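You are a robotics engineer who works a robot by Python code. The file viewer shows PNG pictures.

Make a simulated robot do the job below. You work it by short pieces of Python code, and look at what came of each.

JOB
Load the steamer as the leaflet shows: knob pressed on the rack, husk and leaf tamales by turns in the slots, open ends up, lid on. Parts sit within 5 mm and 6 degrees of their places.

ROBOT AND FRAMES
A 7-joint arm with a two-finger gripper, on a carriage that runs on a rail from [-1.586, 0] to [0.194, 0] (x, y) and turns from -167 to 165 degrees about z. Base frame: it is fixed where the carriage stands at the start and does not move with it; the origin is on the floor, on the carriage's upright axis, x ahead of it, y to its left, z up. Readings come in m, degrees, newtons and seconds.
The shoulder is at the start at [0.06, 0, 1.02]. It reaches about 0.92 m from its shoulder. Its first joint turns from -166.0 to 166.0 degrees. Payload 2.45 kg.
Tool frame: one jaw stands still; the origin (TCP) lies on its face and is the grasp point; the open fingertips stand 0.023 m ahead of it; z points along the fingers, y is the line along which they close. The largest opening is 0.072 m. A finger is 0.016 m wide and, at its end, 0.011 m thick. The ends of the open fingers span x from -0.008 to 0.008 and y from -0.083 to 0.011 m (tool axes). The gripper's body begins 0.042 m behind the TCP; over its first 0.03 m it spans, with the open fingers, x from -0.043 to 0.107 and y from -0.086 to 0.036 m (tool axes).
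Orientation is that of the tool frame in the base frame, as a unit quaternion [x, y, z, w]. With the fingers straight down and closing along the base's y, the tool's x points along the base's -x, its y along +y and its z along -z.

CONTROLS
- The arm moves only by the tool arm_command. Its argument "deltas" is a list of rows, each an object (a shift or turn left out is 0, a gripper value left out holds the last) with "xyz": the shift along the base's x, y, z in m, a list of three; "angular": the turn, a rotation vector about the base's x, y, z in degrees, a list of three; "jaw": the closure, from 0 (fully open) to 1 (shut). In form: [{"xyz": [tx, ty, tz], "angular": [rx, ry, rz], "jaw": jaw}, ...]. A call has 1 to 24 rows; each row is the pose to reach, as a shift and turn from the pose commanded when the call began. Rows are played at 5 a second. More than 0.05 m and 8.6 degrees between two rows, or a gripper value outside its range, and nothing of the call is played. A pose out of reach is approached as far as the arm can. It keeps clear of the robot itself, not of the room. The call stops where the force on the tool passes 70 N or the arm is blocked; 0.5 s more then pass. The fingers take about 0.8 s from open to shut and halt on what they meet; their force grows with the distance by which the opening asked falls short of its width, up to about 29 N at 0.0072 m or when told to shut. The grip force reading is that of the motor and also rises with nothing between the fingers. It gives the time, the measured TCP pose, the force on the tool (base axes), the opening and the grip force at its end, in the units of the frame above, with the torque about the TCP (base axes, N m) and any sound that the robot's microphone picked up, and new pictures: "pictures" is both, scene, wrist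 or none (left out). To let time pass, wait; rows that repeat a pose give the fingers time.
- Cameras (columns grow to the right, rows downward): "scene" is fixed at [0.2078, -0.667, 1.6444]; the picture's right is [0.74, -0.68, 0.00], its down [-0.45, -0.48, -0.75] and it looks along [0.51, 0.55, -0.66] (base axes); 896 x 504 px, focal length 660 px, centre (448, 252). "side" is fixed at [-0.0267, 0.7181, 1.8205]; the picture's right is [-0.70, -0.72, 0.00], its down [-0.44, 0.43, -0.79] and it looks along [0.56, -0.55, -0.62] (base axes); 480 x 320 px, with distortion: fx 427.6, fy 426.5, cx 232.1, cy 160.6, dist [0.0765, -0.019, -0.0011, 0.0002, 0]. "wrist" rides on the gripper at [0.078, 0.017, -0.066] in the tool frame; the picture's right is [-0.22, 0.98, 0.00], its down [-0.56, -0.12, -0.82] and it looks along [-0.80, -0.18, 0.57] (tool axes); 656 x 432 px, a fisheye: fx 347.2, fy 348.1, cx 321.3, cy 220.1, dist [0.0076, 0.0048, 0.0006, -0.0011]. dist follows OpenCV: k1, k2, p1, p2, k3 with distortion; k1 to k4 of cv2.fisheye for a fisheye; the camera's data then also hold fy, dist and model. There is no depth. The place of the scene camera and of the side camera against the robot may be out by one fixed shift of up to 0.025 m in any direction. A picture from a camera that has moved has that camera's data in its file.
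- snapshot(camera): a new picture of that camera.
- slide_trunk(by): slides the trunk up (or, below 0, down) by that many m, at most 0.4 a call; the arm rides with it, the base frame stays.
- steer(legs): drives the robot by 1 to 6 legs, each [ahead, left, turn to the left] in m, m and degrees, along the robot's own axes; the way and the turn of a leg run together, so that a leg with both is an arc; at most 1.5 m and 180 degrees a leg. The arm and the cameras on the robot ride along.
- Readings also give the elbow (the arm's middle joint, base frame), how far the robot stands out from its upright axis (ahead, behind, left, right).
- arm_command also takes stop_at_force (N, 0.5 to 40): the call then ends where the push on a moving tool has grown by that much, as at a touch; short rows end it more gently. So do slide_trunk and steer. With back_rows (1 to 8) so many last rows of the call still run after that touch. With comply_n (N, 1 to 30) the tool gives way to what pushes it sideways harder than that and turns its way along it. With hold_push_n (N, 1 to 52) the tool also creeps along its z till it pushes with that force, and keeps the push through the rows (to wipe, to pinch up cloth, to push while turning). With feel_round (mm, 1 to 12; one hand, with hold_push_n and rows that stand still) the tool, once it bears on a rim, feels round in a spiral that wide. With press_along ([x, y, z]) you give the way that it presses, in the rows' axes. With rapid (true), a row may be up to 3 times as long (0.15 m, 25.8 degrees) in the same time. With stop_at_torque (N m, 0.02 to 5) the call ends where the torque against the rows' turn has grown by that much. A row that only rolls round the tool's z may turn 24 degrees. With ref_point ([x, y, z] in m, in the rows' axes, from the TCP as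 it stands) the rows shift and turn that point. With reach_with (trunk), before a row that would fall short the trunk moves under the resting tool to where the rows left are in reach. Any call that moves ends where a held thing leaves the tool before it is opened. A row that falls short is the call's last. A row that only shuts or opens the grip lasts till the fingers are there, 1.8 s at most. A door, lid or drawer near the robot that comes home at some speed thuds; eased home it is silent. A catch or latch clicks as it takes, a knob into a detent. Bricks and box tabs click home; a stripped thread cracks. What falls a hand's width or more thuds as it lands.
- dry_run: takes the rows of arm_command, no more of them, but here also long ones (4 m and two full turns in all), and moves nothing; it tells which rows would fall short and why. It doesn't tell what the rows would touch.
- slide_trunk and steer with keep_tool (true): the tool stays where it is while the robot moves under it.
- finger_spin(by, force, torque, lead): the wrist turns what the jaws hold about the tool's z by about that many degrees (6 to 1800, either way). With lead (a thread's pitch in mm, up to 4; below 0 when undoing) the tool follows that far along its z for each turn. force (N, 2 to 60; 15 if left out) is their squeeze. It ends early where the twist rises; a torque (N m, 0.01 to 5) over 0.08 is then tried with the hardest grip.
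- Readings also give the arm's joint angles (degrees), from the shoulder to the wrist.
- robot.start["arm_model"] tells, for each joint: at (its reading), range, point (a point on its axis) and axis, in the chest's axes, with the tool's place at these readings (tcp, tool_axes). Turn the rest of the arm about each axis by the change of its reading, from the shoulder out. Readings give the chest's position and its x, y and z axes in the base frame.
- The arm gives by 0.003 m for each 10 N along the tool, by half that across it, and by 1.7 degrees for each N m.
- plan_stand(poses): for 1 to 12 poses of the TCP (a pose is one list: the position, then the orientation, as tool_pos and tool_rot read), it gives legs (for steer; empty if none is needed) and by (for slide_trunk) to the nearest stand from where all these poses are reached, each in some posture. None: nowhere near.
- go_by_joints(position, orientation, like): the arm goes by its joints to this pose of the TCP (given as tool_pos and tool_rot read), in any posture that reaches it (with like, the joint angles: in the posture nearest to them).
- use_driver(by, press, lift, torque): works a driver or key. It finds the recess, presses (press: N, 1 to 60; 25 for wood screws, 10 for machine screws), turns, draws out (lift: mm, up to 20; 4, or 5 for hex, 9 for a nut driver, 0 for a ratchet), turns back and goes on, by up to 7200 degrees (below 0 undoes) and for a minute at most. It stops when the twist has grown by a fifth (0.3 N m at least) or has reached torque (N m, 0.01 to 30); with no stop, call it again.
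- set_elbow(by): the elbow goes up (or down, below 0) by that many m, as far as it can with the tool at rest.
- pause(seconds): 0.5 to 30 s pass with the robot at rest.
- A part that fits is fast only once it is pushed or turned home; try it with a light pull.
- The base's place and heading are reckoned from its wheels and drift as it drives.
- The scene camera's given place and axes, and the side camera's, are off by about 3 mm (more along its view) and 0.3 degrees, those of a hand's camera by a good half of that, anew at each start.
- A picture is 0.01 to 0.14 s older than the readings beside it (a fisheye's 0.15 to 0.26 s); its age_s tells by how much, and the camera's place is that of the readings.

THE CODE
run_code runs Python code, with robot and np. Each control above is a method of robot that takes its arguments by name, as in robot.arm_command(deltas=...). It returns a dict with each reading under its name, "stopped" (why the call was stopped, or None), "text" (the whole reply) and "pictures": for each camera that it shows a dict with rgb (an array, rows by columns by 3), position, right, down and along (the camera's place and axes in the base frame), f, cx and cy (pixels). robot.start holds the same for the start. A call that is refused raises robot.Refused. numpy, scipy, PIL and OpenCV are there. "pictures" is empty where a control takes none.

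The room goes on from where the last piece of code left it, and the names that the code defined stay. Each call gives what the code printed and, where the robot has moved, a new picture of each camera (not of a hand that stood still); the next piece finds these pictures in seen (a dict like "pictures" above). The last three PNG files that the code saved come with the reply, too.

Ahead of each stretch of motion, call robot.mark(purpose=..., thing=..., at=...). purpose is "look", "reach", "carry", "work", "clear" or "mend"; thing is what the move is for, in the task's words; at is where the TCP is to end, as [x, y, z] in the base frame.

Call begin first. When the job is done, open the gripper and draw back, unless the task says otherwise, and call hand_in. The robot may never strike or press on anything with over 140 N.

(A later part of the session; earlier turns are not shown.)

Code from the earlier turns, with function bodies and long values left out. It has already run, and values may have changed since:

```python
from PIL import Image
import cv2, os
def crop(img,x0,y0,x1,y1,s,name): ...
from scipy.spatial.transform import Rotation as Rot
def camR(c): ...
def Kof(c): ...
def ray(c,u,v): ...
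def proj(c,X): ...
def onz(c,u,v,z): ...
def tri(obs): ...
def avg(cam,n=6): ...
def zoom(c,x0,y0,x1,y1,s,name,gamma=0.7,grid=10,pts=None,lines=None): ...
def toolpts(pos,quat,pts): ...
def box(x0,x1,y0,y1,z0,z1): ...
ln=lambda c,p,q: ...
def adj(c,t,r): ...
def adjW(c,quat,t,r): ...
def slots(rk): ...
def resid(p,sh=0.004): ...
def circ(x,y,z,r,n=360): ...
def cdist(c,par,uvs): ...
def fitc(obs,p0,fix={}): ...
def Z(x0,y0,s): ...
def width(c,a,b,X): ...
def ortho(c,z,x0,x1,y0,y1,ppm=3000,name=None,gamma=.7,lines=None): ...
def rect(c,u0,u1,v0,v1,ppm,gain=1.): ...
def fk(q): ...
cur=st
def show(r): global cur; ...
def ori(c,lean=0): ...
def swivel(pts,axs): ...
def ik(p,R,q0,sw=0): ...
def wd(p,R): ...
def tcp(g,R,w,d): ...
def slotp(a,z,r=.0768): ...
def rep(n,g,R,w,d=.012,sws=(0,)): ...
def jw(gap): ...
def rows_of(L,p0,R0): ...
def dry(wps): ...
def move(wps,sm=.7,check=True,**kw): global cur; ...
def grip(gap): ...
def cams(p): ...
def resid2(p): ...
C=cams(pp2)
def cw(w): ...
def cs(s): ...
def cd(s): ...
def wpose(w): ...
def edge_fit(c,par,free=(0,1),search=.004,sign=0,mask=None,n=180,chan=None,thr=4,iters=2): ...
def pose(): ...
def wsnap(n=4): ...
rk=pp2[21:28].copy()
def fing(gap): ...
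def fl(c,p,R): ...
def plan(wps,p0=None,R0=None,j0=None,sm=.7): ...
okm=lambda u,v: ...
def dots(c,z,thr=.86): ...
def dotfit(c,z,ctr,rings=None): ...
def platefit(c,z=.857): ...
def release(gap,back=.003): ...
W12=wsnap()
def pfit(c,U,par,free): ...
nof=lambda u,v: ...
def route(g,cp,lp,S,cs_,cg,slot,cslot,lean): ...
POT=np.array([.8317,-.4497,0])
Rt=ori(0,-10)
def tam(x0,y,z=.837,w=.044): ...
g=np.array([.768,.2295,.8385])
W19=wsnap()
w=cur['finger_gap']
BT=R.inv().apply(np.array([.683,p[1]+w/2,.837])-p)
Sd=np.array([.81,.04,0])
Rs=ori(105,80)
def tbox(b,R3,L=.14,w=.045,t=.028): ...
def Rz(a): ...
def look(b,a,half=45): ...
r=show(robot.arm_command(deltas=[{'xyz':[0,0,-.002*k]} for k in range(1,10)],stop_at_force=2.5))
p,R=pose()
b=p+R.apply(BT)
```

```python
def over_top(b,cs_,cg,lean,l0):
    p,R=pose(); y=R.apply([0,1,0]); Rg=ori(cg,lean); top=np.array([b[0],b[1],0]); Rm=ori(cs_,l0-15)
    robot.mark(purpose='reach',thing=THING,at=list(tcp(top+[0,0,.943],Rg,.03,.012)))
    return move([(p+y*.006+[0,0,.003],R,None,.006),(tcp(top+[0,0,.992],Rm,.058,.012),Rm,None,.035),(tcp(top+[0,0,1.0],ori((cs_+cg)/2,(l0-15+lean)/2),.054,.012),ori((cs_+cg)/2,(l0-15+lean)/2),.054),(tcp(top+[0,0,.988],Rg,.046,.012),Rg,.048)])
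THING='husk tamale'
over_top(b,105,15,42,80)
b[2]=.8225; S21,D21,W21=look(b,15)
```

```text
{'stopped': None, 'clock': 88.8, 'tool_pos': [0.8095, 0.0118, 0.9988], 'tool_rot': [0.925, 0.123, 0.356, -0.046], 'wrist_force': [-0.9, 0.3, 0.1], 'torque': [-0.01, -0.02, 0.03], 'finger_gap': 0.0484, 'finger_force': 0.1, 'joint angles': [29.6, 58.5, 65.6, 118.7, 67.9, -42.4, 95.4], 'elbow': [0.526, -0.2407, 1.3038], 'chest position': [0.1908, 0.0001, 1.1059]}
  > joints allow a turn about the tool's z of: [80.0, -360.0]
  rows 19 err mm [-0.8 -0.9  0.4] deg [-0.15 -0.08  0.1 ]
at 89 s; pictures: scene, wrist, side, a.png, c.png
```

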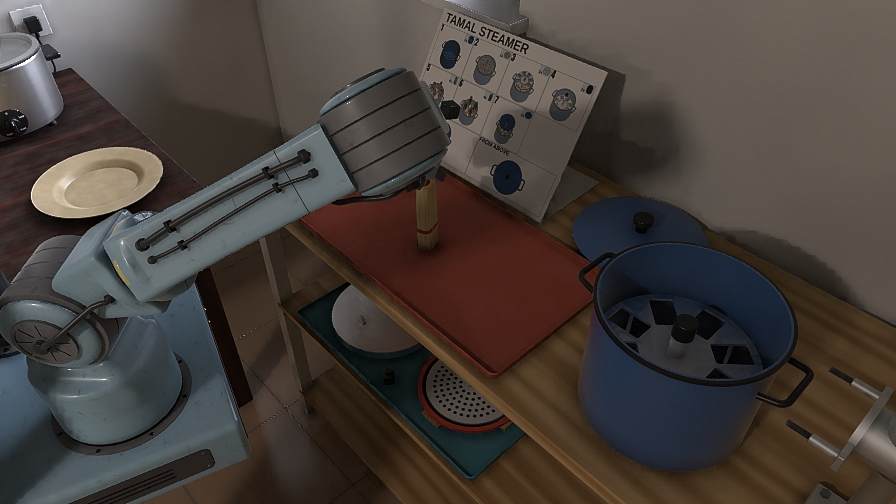

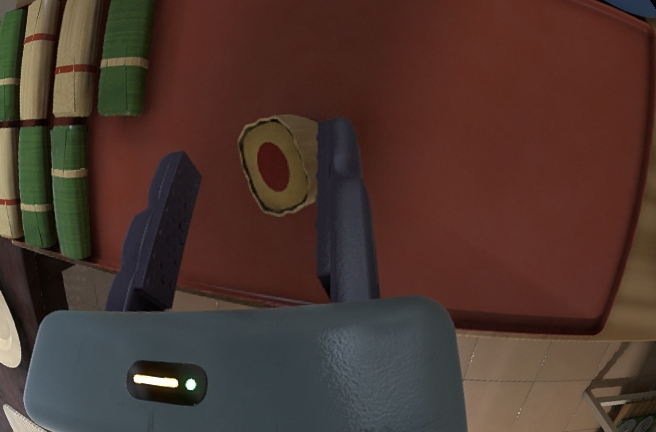

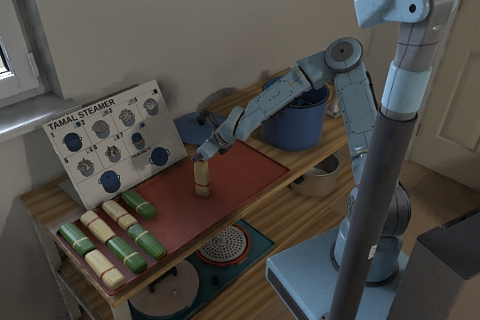

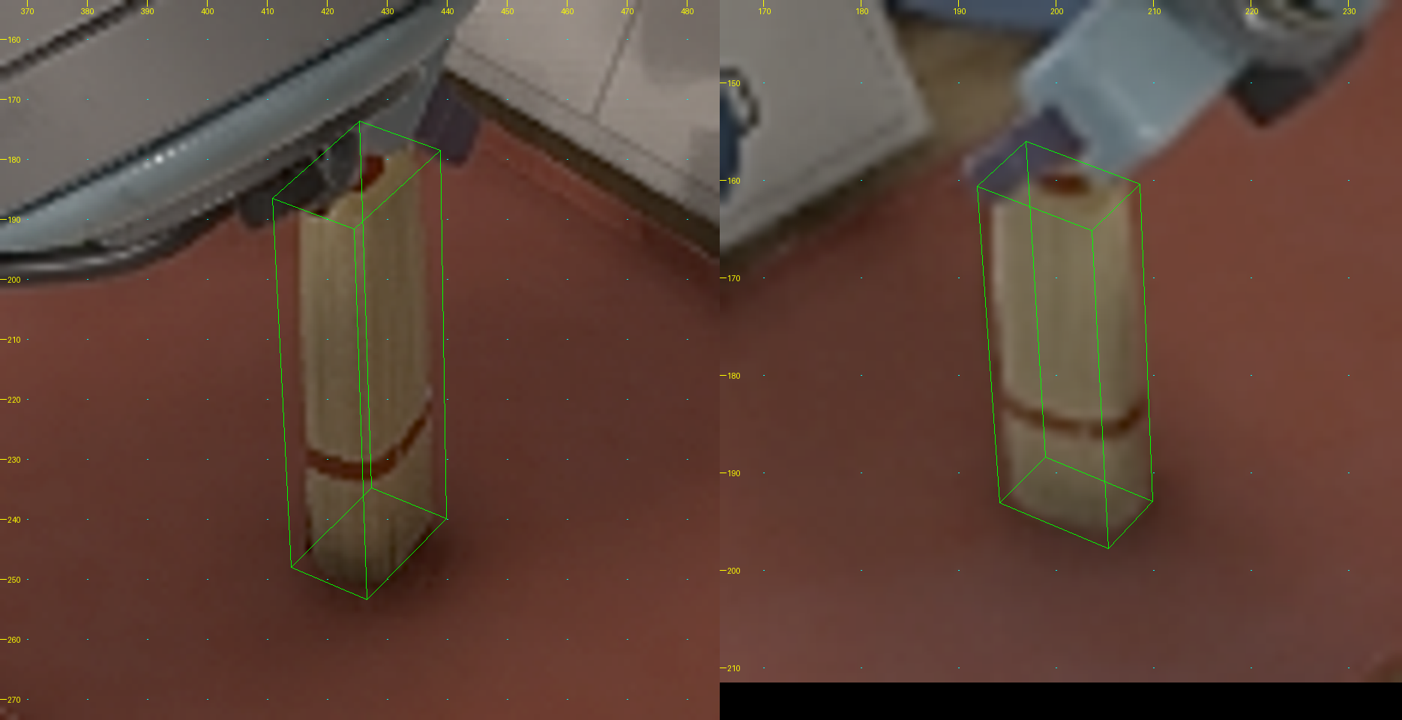

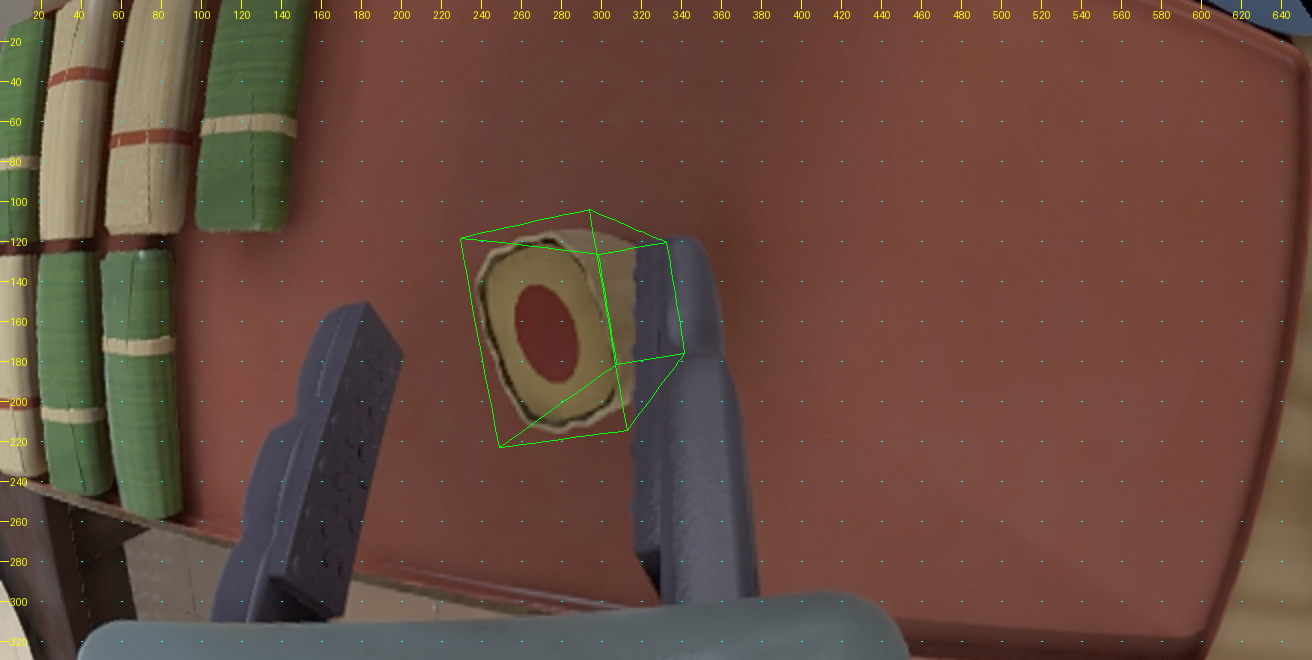

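```python
tp_=onz(W21,272.7,166,.961); print(tp_,b)
bb=np.array([*(.5*tp_[:2]+.5*b[:2]),0]); Rg=ori(15,42)
move([(tcp(bb+[0,0,.955],Rg,.040,.012),Rg,.046,.02),(tcp(bb+[0,0,.942],Rg,.030,.012),Rg,.040,.006)])
grip(.018)
S22,D22,W22=look(b,15)
```

```text
[0.8101 0.0401 0.961 ] [0.8103 0.0406 0.8225]
{'stopped': None, 'clock': 90.5, 'tool_pos': [0.8077, 0.0212, 0.9537], 'tool_rot': [0.925, 0.122, 0.356, -0.046], 'wrist_force': [-0.3, -0.2, -0.6], 'torque': [-0.01, -0.02, 0.0], 'finger_gap': 0.0417, 'finger_force': 0.1, 'joint angles': [28.0, 65.7, 64.3, 119.1, 61.2, -48.0, 100.7], 'elbow': [0.5475, -0.2464, 1.2585], 'chest position': [0.1909, 0.0002, 1.1063]}
  > joints allow a turn about the tool's z of: [90.0, -360.0]
  rows 8 err mm [0.3 0.5 0.5] deg [-0.12 -0.1   0.02]
{'stopped': None, 'clock': 91.3, 'tool_pos': [0.8076, 0.0214, 0.9537], 'tool_rot': [0.925, 0.122, 0.356, -0.047], 'wrist_force': [-1.0, 0.7, 0.1], 'torque': [0.05, 0.0, 0.0], 'finger_gap': 0.0267, 'finger_force': 26.5, 'joint angles': [28.1, 65.7, 64.4, 119.1, 61.2, -47.9, 100.7], 'elbow': [0.547, -0.2471, 1.2586], 'chest position': [0.1908, 0.0002, 1.1063]}
  > mean force: [-0.18, 0.19, 0.16]
  > joints allow a turn about the tool's z of: [90.0, -360.0]
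at 91 s; pictures: scene, wrist, side, a.png, c.png
```

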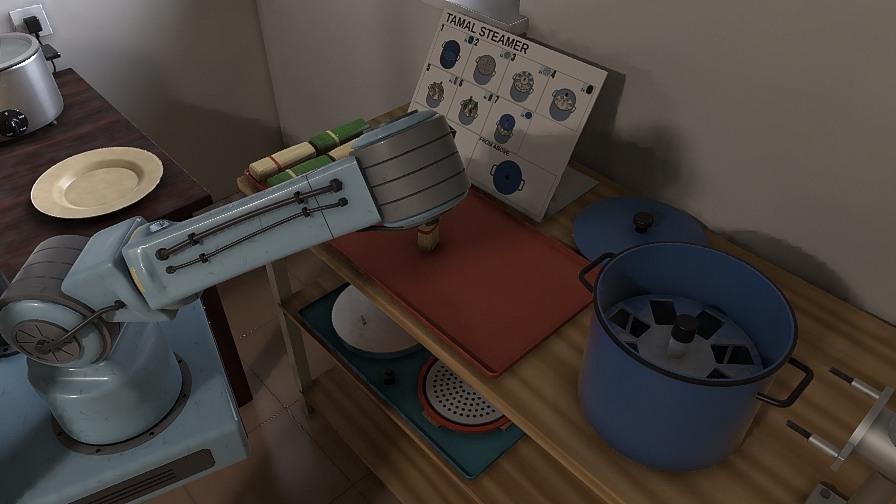

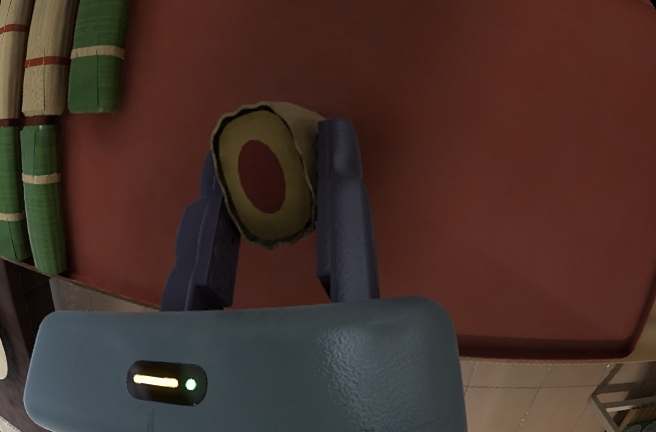

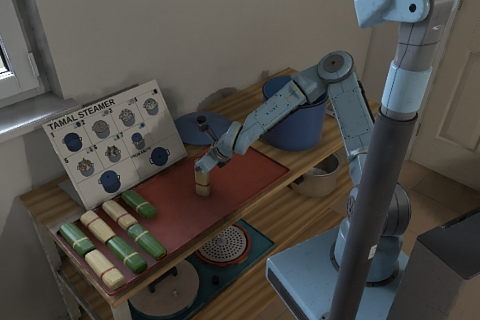

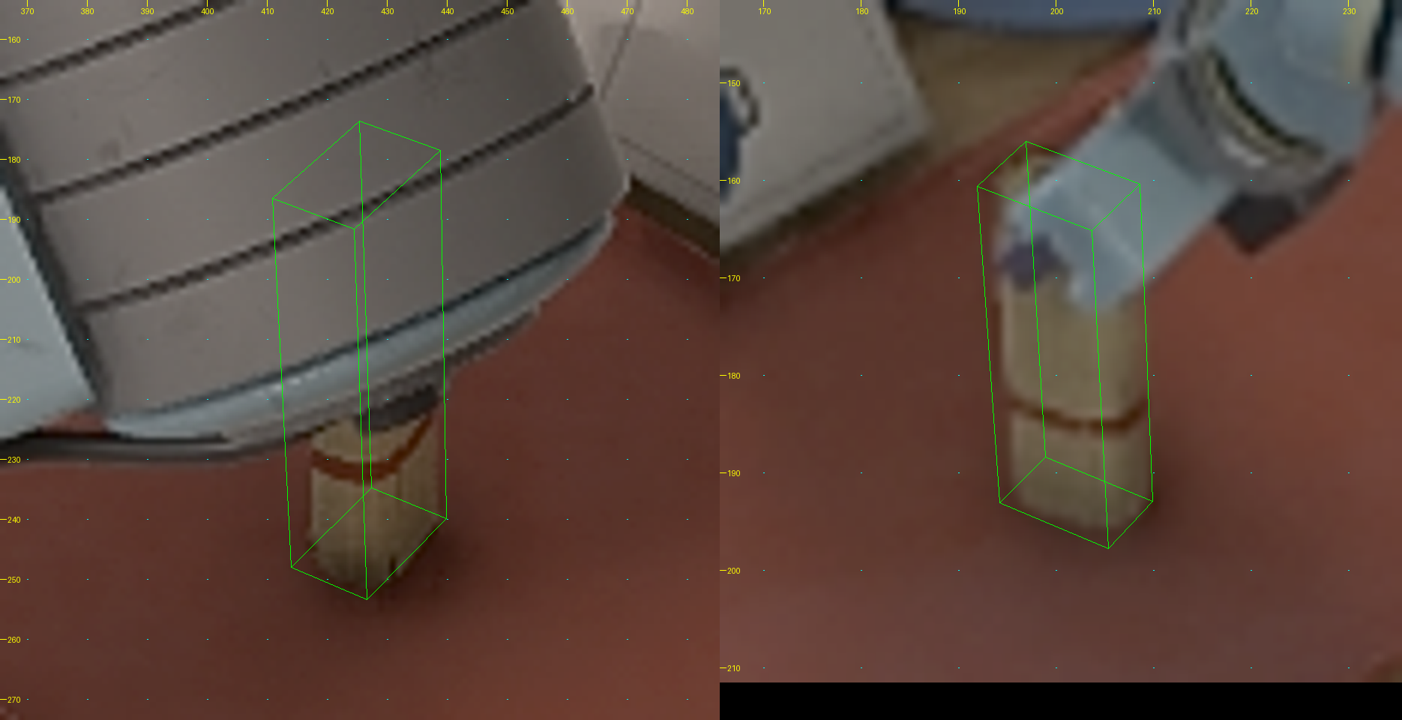

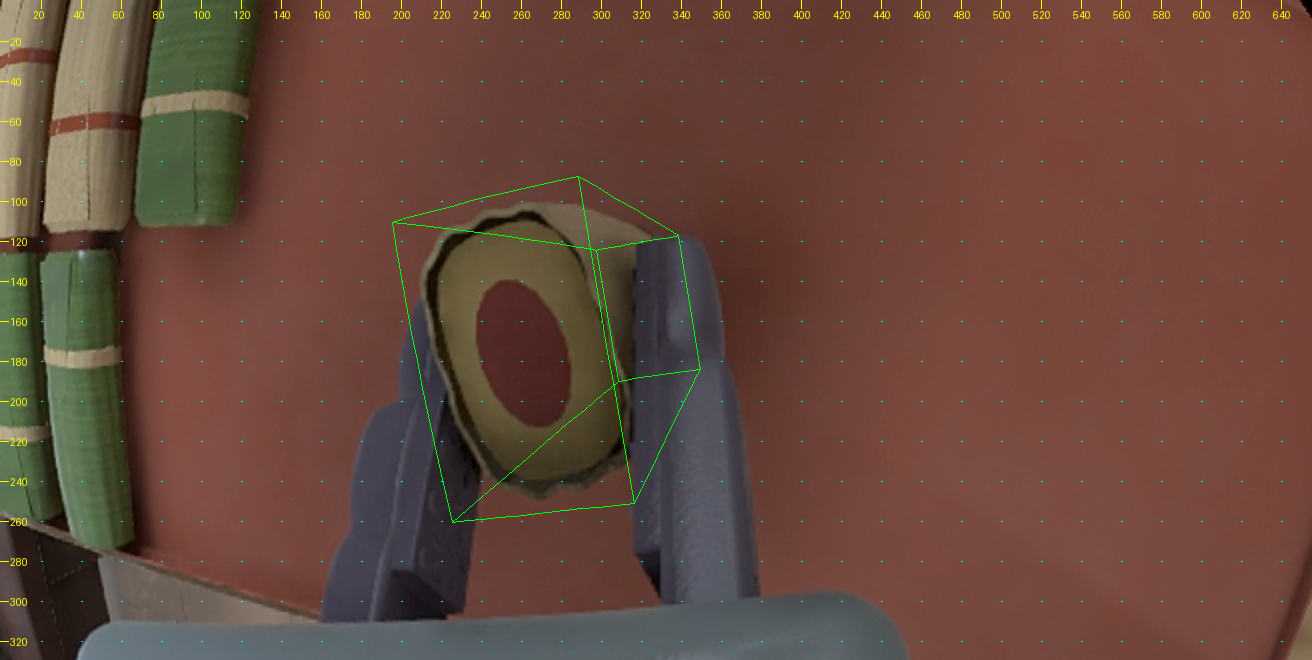

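```python
def inhand(W,uv,zb=.8225):
    p,R=pose(); t=onz(W,*uv,zb+.1385); B=R.inv().apply(np.array([t[0],t[1],zb])-p); print('seen y',B[1].round(4),'gap/2',cur['finger_gap']/2); B[1]=-cur['finger_gap']/2+.0005; return B
BT=inhand(W22,(261,176)); print(BT)
def to_slot(a,c,lean,cg,hover=.935,mids=None):
    p,R=pose(); b0=p+R.apply(BT); Rf=ori(c+.2,lean); T=lambda b,R_:np.array(b)-R_.apply(BT)
    robot.mark(purpose='carry',thing=THING,at=list(T(slotp(a,.857),Rf)))
    ent=POT+.3*(slotp(a,0)-POT)+[-.01,.035,1.04]; Rm=ori(cg+(c-cg)*.25,lean); Rn_=ori(cg+(c-cg)*.65,lean)
    W=[(p+[0,0,.025],R,None,.02),(T([b0[0],b0[1]-.04,.95],Rm),Rm),(T([.82,-.23,1.045],Rn_),Rn_),(T(ent,Rf),Rf)]+(mids or [(T(slotp(a,1.0,.070),Rf),Rf,None,.03),(T(slotp(a,hover),Rf),Rf,None,.022)])
    return move(W)
def slotlook(a):
    W=wsnap(8); p,R=pose(); b=p+R.apply(BT); m=lambda u,v: not(v>292 or (155<u<385 and v>95))
    d,U,q=edge_fit(W,[*POT[:2],.9226,.1127],(0,1,2),search=.004,sign=-1,thr=1,mask=m); print('disc',d,q,'offset',((d[:3]-[*POT[:2],.9226])*1000).round(1))
    print('bottom',b,'minus slot',((b-slotp(a+.2,b[2]))*1000).round(1))
    zoom(W,0,0,656,330,2,'c.png',grid=20,gamma=.5,lines=[proj(W,s[[0,1,2,3,0]]) for s in slots(rk)],pts=U)
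    S=cs(avg('scene')); zoom(S,590,210,810,390,6,'a.png',gamma=.55,lines=[proj(S,l) for l in tbox(b,Rz(a))[:1]]+[proj(S,slots(rk)[a//45][[0,1,2,3,0]])])
    return d,b,W,S
to_slot(0,0,42,15); d,b,W23,S23=slotlook(0)
```

```text
seen y -0.0134 gap/2 0.01335
[-0.0805 -0.0129  0.1014]
{'stopped': None, 'clock': 96.4, 'tool_pos': [0.9014, -0.4654, 1.0656], 'tool_rot': [0.935, 0.002, 0.356, -0.002], 'wrist_force': [-0.4, 0.1, -1.8], 'torque': [0.0, 0.02, -0.01], 'finger_gap': 0.0266, 'finger_force': 26.4, 'joint angles': [45.2, 78.8, 81.8, 45.5, 133.5, -61.1, -3.7], 'elbow': [0.4803, -0.3424, 1.18], 'chest position': [0.191, 0.0001, 1.1075]}
  > joints allow a turn about the tool's z of: [190.0, -170.0]
  rows 24 err mm [-0.2 -0.   0.2] deg [0.12 0.3  0.12]
disc [ 0.8318 -0.4491  0.924   0.1127] (45, 45, np.float64(0.01)) offset [0.1 0.6 1.4]
bottom [ 0.9076 -0.4494  0.9352] minus slot [-0.9 -0.   0. ]
at 96 s; pictures: scene, wrist, side, c.png, a.png
```

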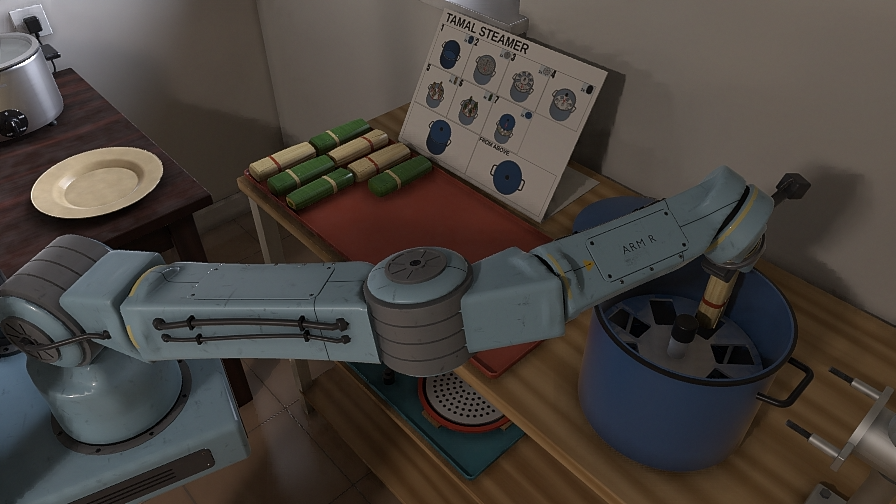

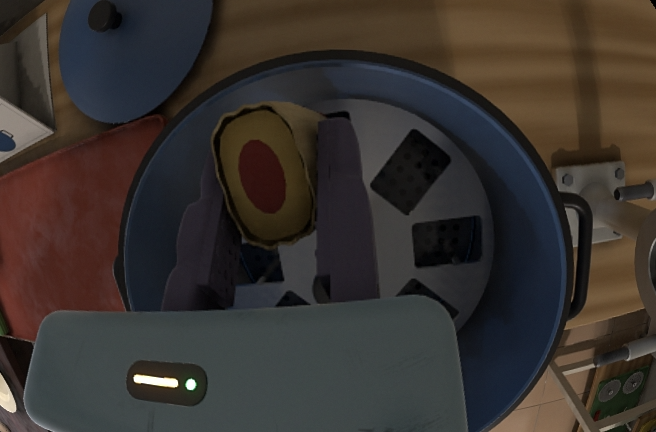

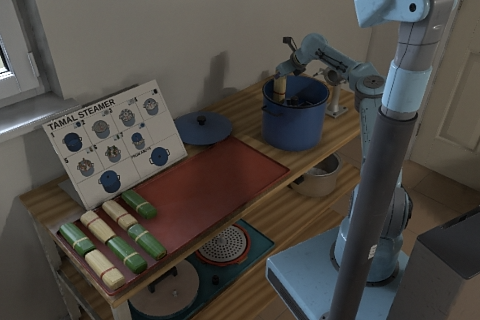

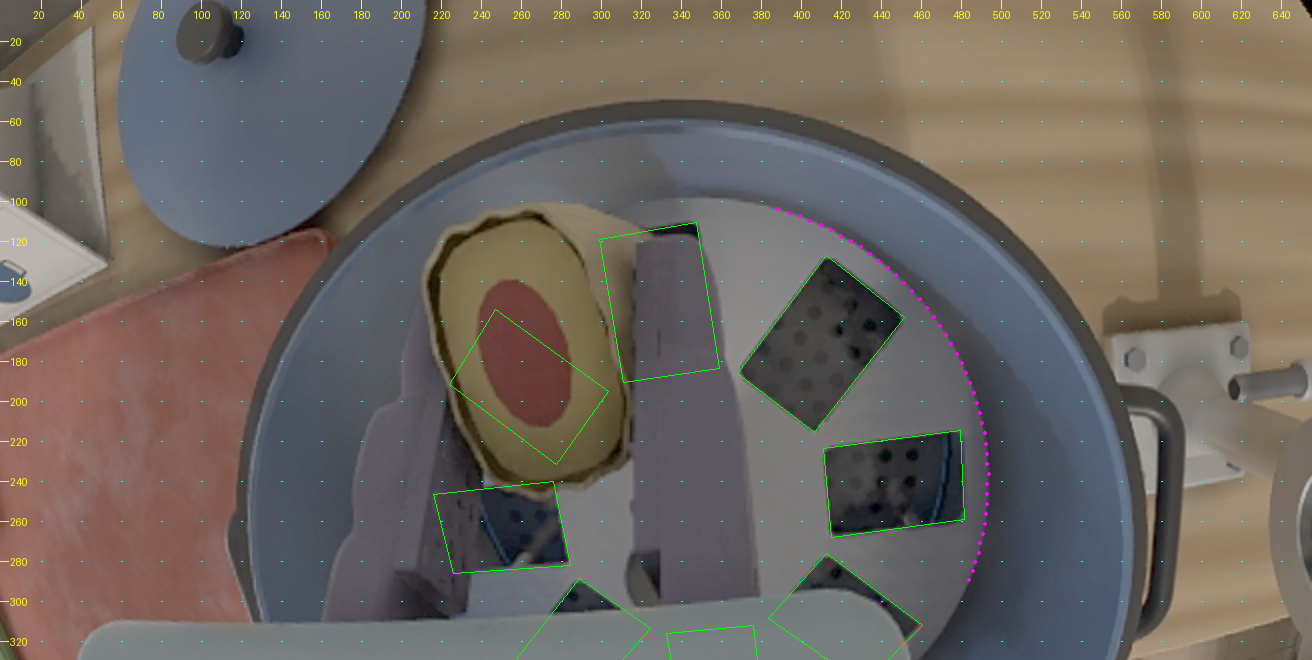

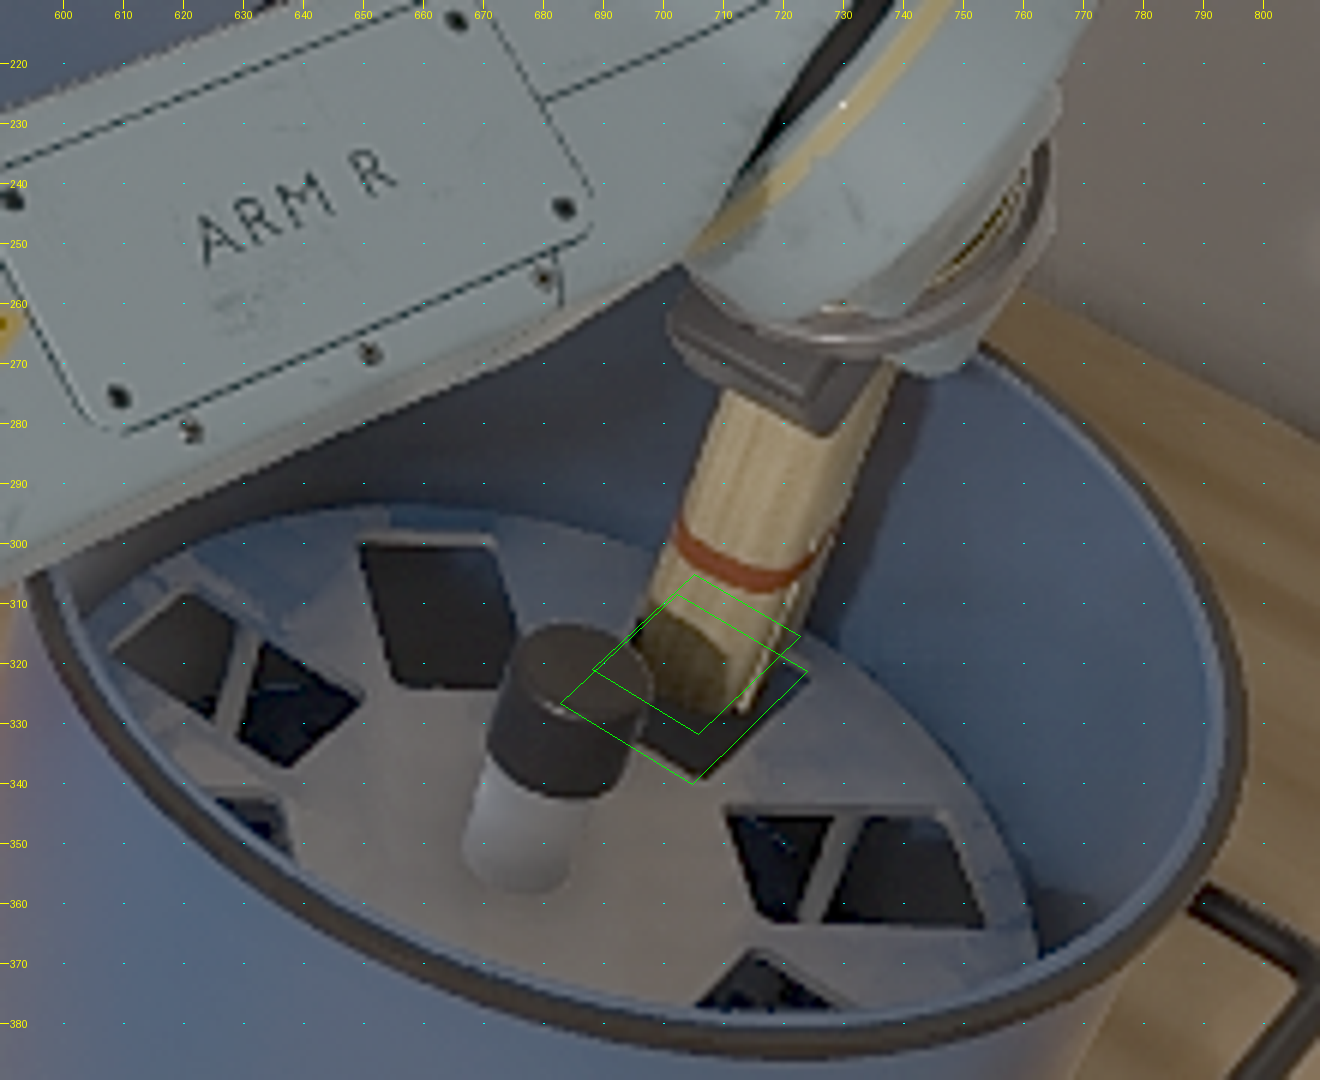

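```python
def insert(a,corr,gap=.040):
    p,R=pose(); b=p+R.apply(BT); dxy=np.array([corr[0],corr[1],0])
    r=move([(p+dxy+[0,0,-.005],R,None,.004),(p+dxy+[0,0,.851-b[2]],R,None,.005)],sm=.3,stop_at_force=3)
    p,R=pose(); b=p+R.apply(BT); print('bottom',b,'minus slot',((b-slotp(a+.2,.857))*1000).round(1))
    if r['stopped'] and b[2]<.862: robot.mark(purpose='clear',thing=THING,at=list(p+[0,0,.08])); release(gap); return True
    return False
insert(0,(.0008,.0005))
W24=wsnap(6); zoom(W24,0,0,656,330,2,'c.png',grid=20,gamma=.5)
```

```text
{'stopped': "stopped in row 19: the force on the tool changed by as much as was asked; the commanded pose now lies on the row's line, as far along as the tool got", 'clock': 100.7, 'tool_pos': [0.903, -0.4644, 0.9892], 'tool_rot': [0.934, 0.003, 0.357, -0.003], 'wrist_force': [0.1, 0.4, -0.3], 'torque': [-0.03, 0.03, -0.02], 'finger_gap': 0.0266, 'finger_force': 26.5, 'joint angles': [46.1, 84.2, 79.1, 48.8, 128.7, -53.1, -5.5], 'elbow': [0.4749, -0.3518, 1.1423], 'chest position': [0.1909, 0.0001, 1.1075]}
  > joints allow a turn about the tool's z of: [190.0, -170.0]
  > stopped in row 19: the force on the tool changed by as much as was asked; the commanded pose now lies on the row's line, as far along as the tool got
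  rows 19 err mm [1.1 0.7 7. ] deg [ 0.07 -0.1   0.11]
bottom [ 0.9096 -0.448   0.858 ] minus slot [1.1 1.4 1. ]
{'stopped': None, 'clock': 101.2, 'tool_pos': [0.9021, -0.4652, 0.9898], 'tool_rot': [0.934, 0.003, 0.357, -0.003], 'wrist_force': [-0.4, -0.2, 0.2], 'torque': [0.03, 0.03, -0.03], 'finger_gap': 0.0394, 'finger_force': 0.1, 'joint angles': [46.2, 84.2, 79.1, 48.8, 128.7, -53.1, -5.6], 'elbow': [0.473, -0.3539, 1.1417], 'chest position': [0.1909, 0.0002, 1.1075]}
  > mean force: [0.16, 0.1, -0.15]
  > joints allow a turn about the tool's z of: [190.0, -170.0]
at 101 s; pictures: scene, wrist, side, c.png
```

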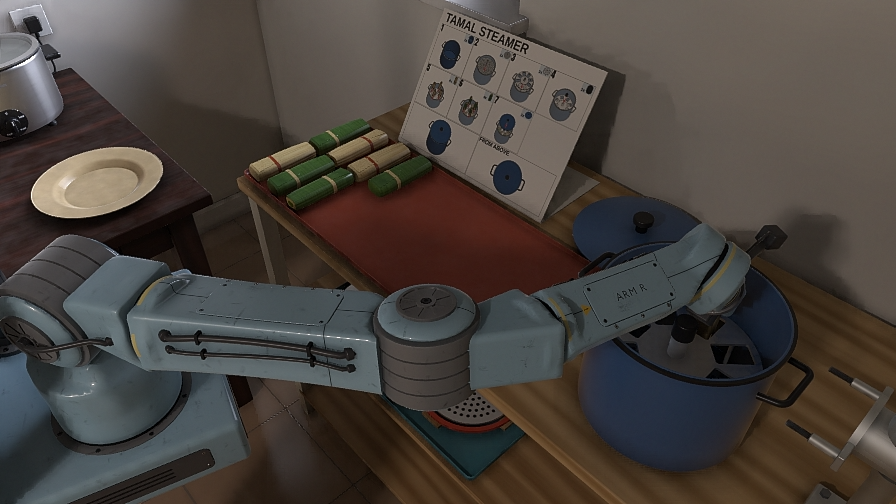

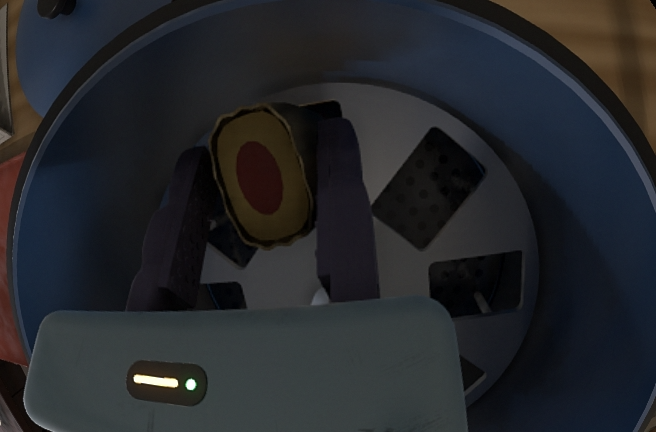

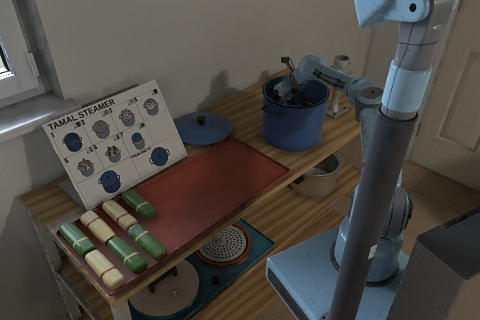

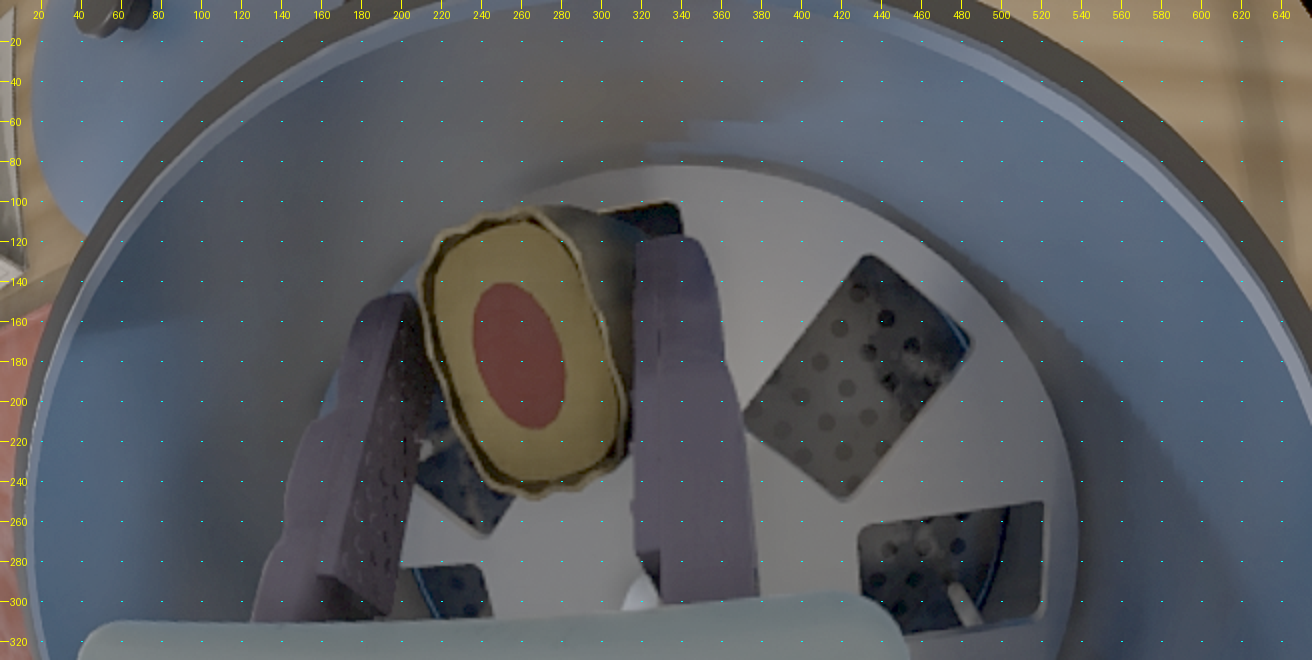

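```python
def route(g,cp,lp,h,S,cs_,cg,slot,cslot,lean,c0,l0):
    G=lambda x,y,z,c,l,w=.045:(tcp([x,y,z],ori(c,l),w,.012),ori(c,l))
    return [G(.80,-.1,1.06,(c0+cp)/2,(l0+lp)/2),G(*g,.89,cp,lp),G(*g,.839,cp,lp),G(*g,.885,cp,lp),G((g[0]+S[0])/2,(g[1]+S[1])/2,.96,(cp+cs_)/2,lp+40),
    G(*S,.85+h,cs_,lp+90),G(*S,.82+h,cs_,lp+90),G(*S,.992,cs_,lp+75),G(*S,1.0,(cs_+cg)/2,(lp+75+lean)/2),G(*S,.988,cg,lean),G(*S,.942,cg,lean,.027),
    G(S[0],S[1]-.04,1.07,cg+(cslot-cg)*.25,lean),G(.82,-.23,1.165,cg+(cslot-cg)*.65,lean),G(*(POT+.3*(slotp(slot,0)-POT)+[-.01,.035,1.16]),cslot,lean,.027),G(*slotp(slot,1.12,.07),cslot,lean,.027),G(*slotp(slot,.972),cslot,lean,.027)]
p,R=pose(); W_=[(p+[0,0,.08],R)]
for cs_ in(30,45,60):
    print('A1',cs_,dry(W_+route((.768,.44),0,-10,.085,(.80,.08),cs_,cs_-90,270,-90,40,0,42)))
    print('C2',cs_,dry(W_+route((.915,.30),0,5,.082,(.75,.08),cs_,cs_-90,270,-90,40,0,42)))
    print('B2',cs_,dry(W_+route((.888,.371),180,-18,.085,(.80,.08),cs_,cs_-90,270,-90,40,0,42)))
ortho(W21,.851,.66,1.0,.18,.50,name='a.png',ppm=3000,lines=[tam(x,y) for x in(.683,.833) for y in(.23,.301,.371,.441)])
print([onz(W12,*uv,.82) for uv in((207,193),(310,226))],[onz(W12,*uv,.831) for uv in((210,184),(310,218))])
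```

```text
A1 30 every row is in reach
C2 30 would fall short: row 11 (row 11: joint 7 at its end (1 is at the shoulder); short by 0.015 m and 38.0 degrees; another posture of the arm reaches the last pose; with reach_with the robot looks for a place from which the rows are in reach)
B2 30 every row is in reach
A1 45 every row is in reach
C2 45 every row is in reach
B2 45 every row is in reach
A1 60 every row is in reach
C2 60 every row is in reach
B2 60 every row is in reach
[array([ 0.6639, -0.1623,  0.82  ]), array([ 0.6642, -0.2229,  0.82  ])] [array([ 0.6773, -0.1662,  0.831 ]), array([ 0.6765, -0.2203,  0.831 ])]
at 101 s; pictures: scene, wrist, side, a.png
```

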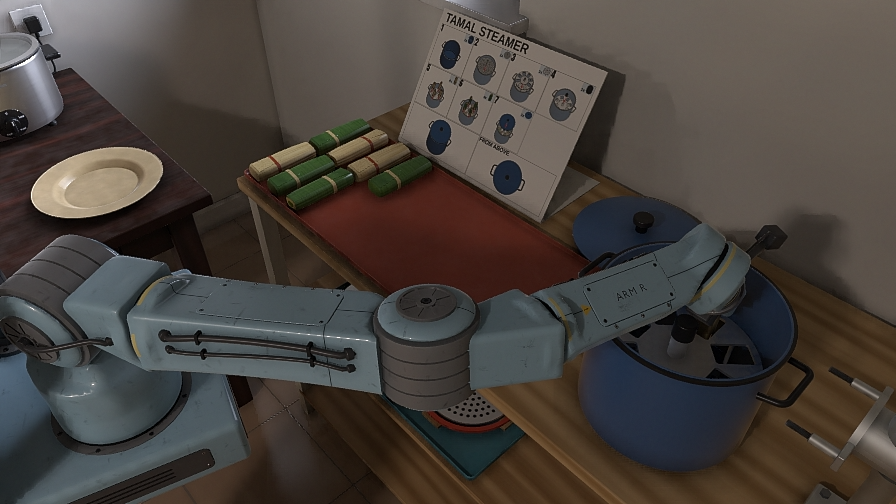

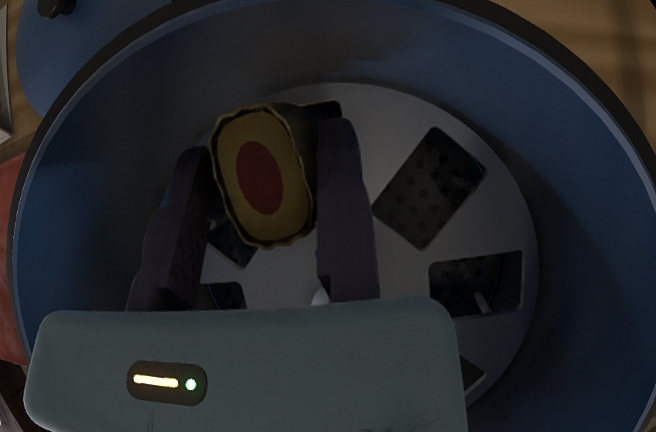

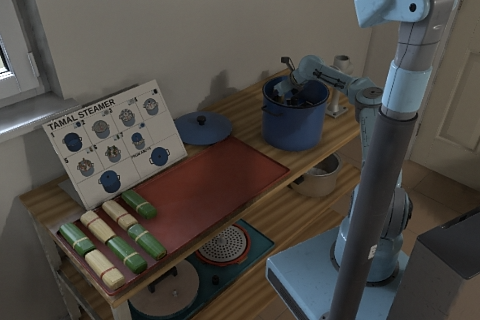

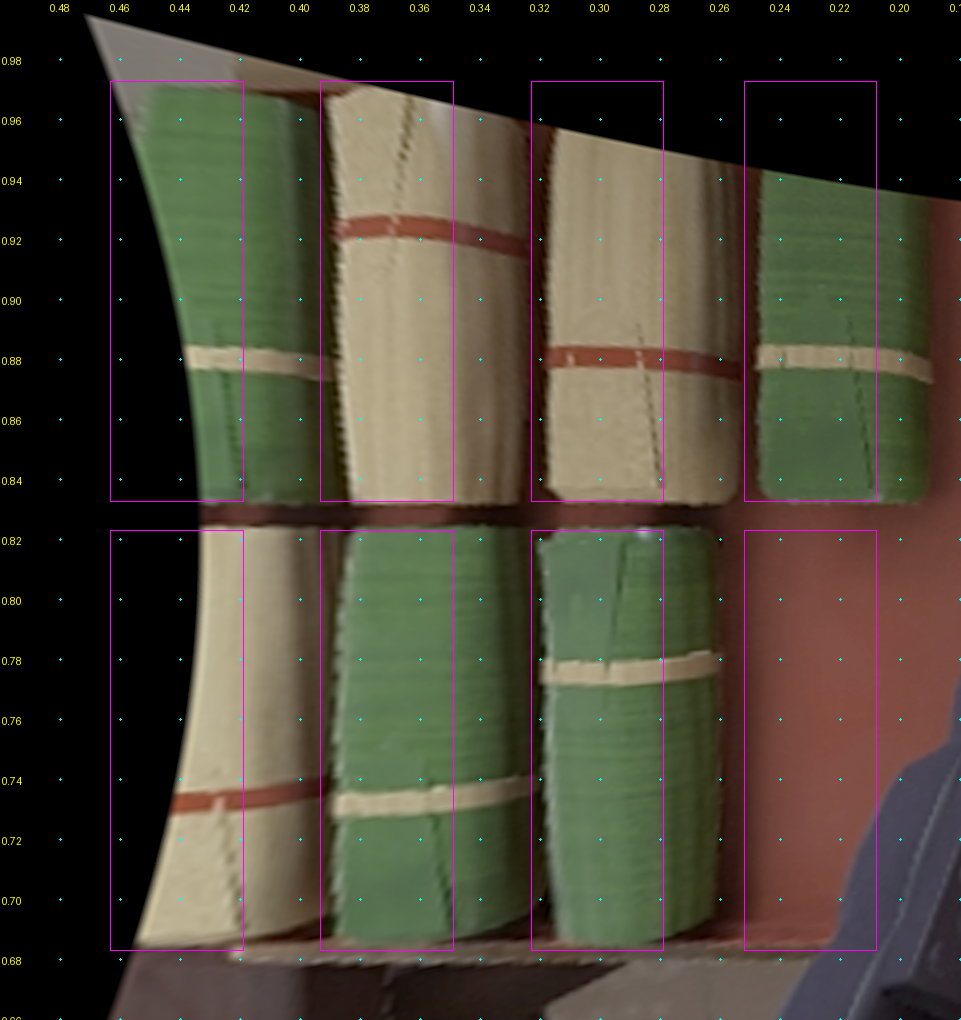

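```python
def to_pick(g,cp,lp,c0,l0,extra=None):
    p,R=pose(); y=R.apply([0,1,0]); Rt=ori(cp,lp); g=np.array([*g,.8385]); pre=tcp(g+[0,0,.05],Rt,.054,.012)
    robot.mark(purpose='reach',thing=THING,at=list(tcp(g,Rt,.047,.012)))
    f=lambda t:ori(c0+(cp-c0)*t,l0+(lp-l0)*t)
    return move([(p+y*.0055+[0,0,.003],R,None,.006),(p+y*.0055+[0,0,.072],R,None,.03),([.81,-.33,1.08],f(.15),.056),([.80,0,1.04],f(.6)),(pre+[-.005,-.02,.04],Rt),(pre,Rt,None,.02)])
COL=(.2295,.3005,.371,.4415)
to_pick((.768,.4415),0,-10,0,42)
W25=wsnap(); ortho(W25,.833,.66,.86,.32,.53,name='a.png',ppm=4500,lines=[tam(x,y,w=.045) for x in(.683,.833) for y in COL])
ortho(C['D'],.832,.64,.86,.38,.53,name='b.png',ppm=4000,lines=[tam(x,y,w=.045) for x in(.683,.833) for y in COL])
S=cs(avg('scene')); zoom(S,590,230,810,390,6,'c.png',gamma=.55,lines=[proj(S,l) for l in tbox(slotp(0,.857),Rz(0))[1:2]])
```

```text
{'stopped': None, 'clock': 108.2, 'tool_pos': [0.7715, 0.4111, 0.9014], 'tool_rot': [0.996, -0.001, -0.087, 0.001], 'wrist_force': [0.6, 1.1, 0.4], 'torque': [-0.01, 0.02, -0.04], 'finger_gap': 0.0544, 'finger_force': 0.2, 'joint angles': [-33.6, 84.2, 68.0, 47.1, 149.3, -100.2, 91.9], 'elbow': [0.6227, 0.1456, 1.133], 'chest position': [0.1915, -0.0, 1.1074]}
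  > joints allow a turn about the tool's z of: [90.0, -290.0]
  rows 32 err mm [-0.  -0.3 -0.6] deg [-0.16  0.01 -0.05]
at 108 s; pictures: scene, wrist, side, a.png, b.png, c.png
```

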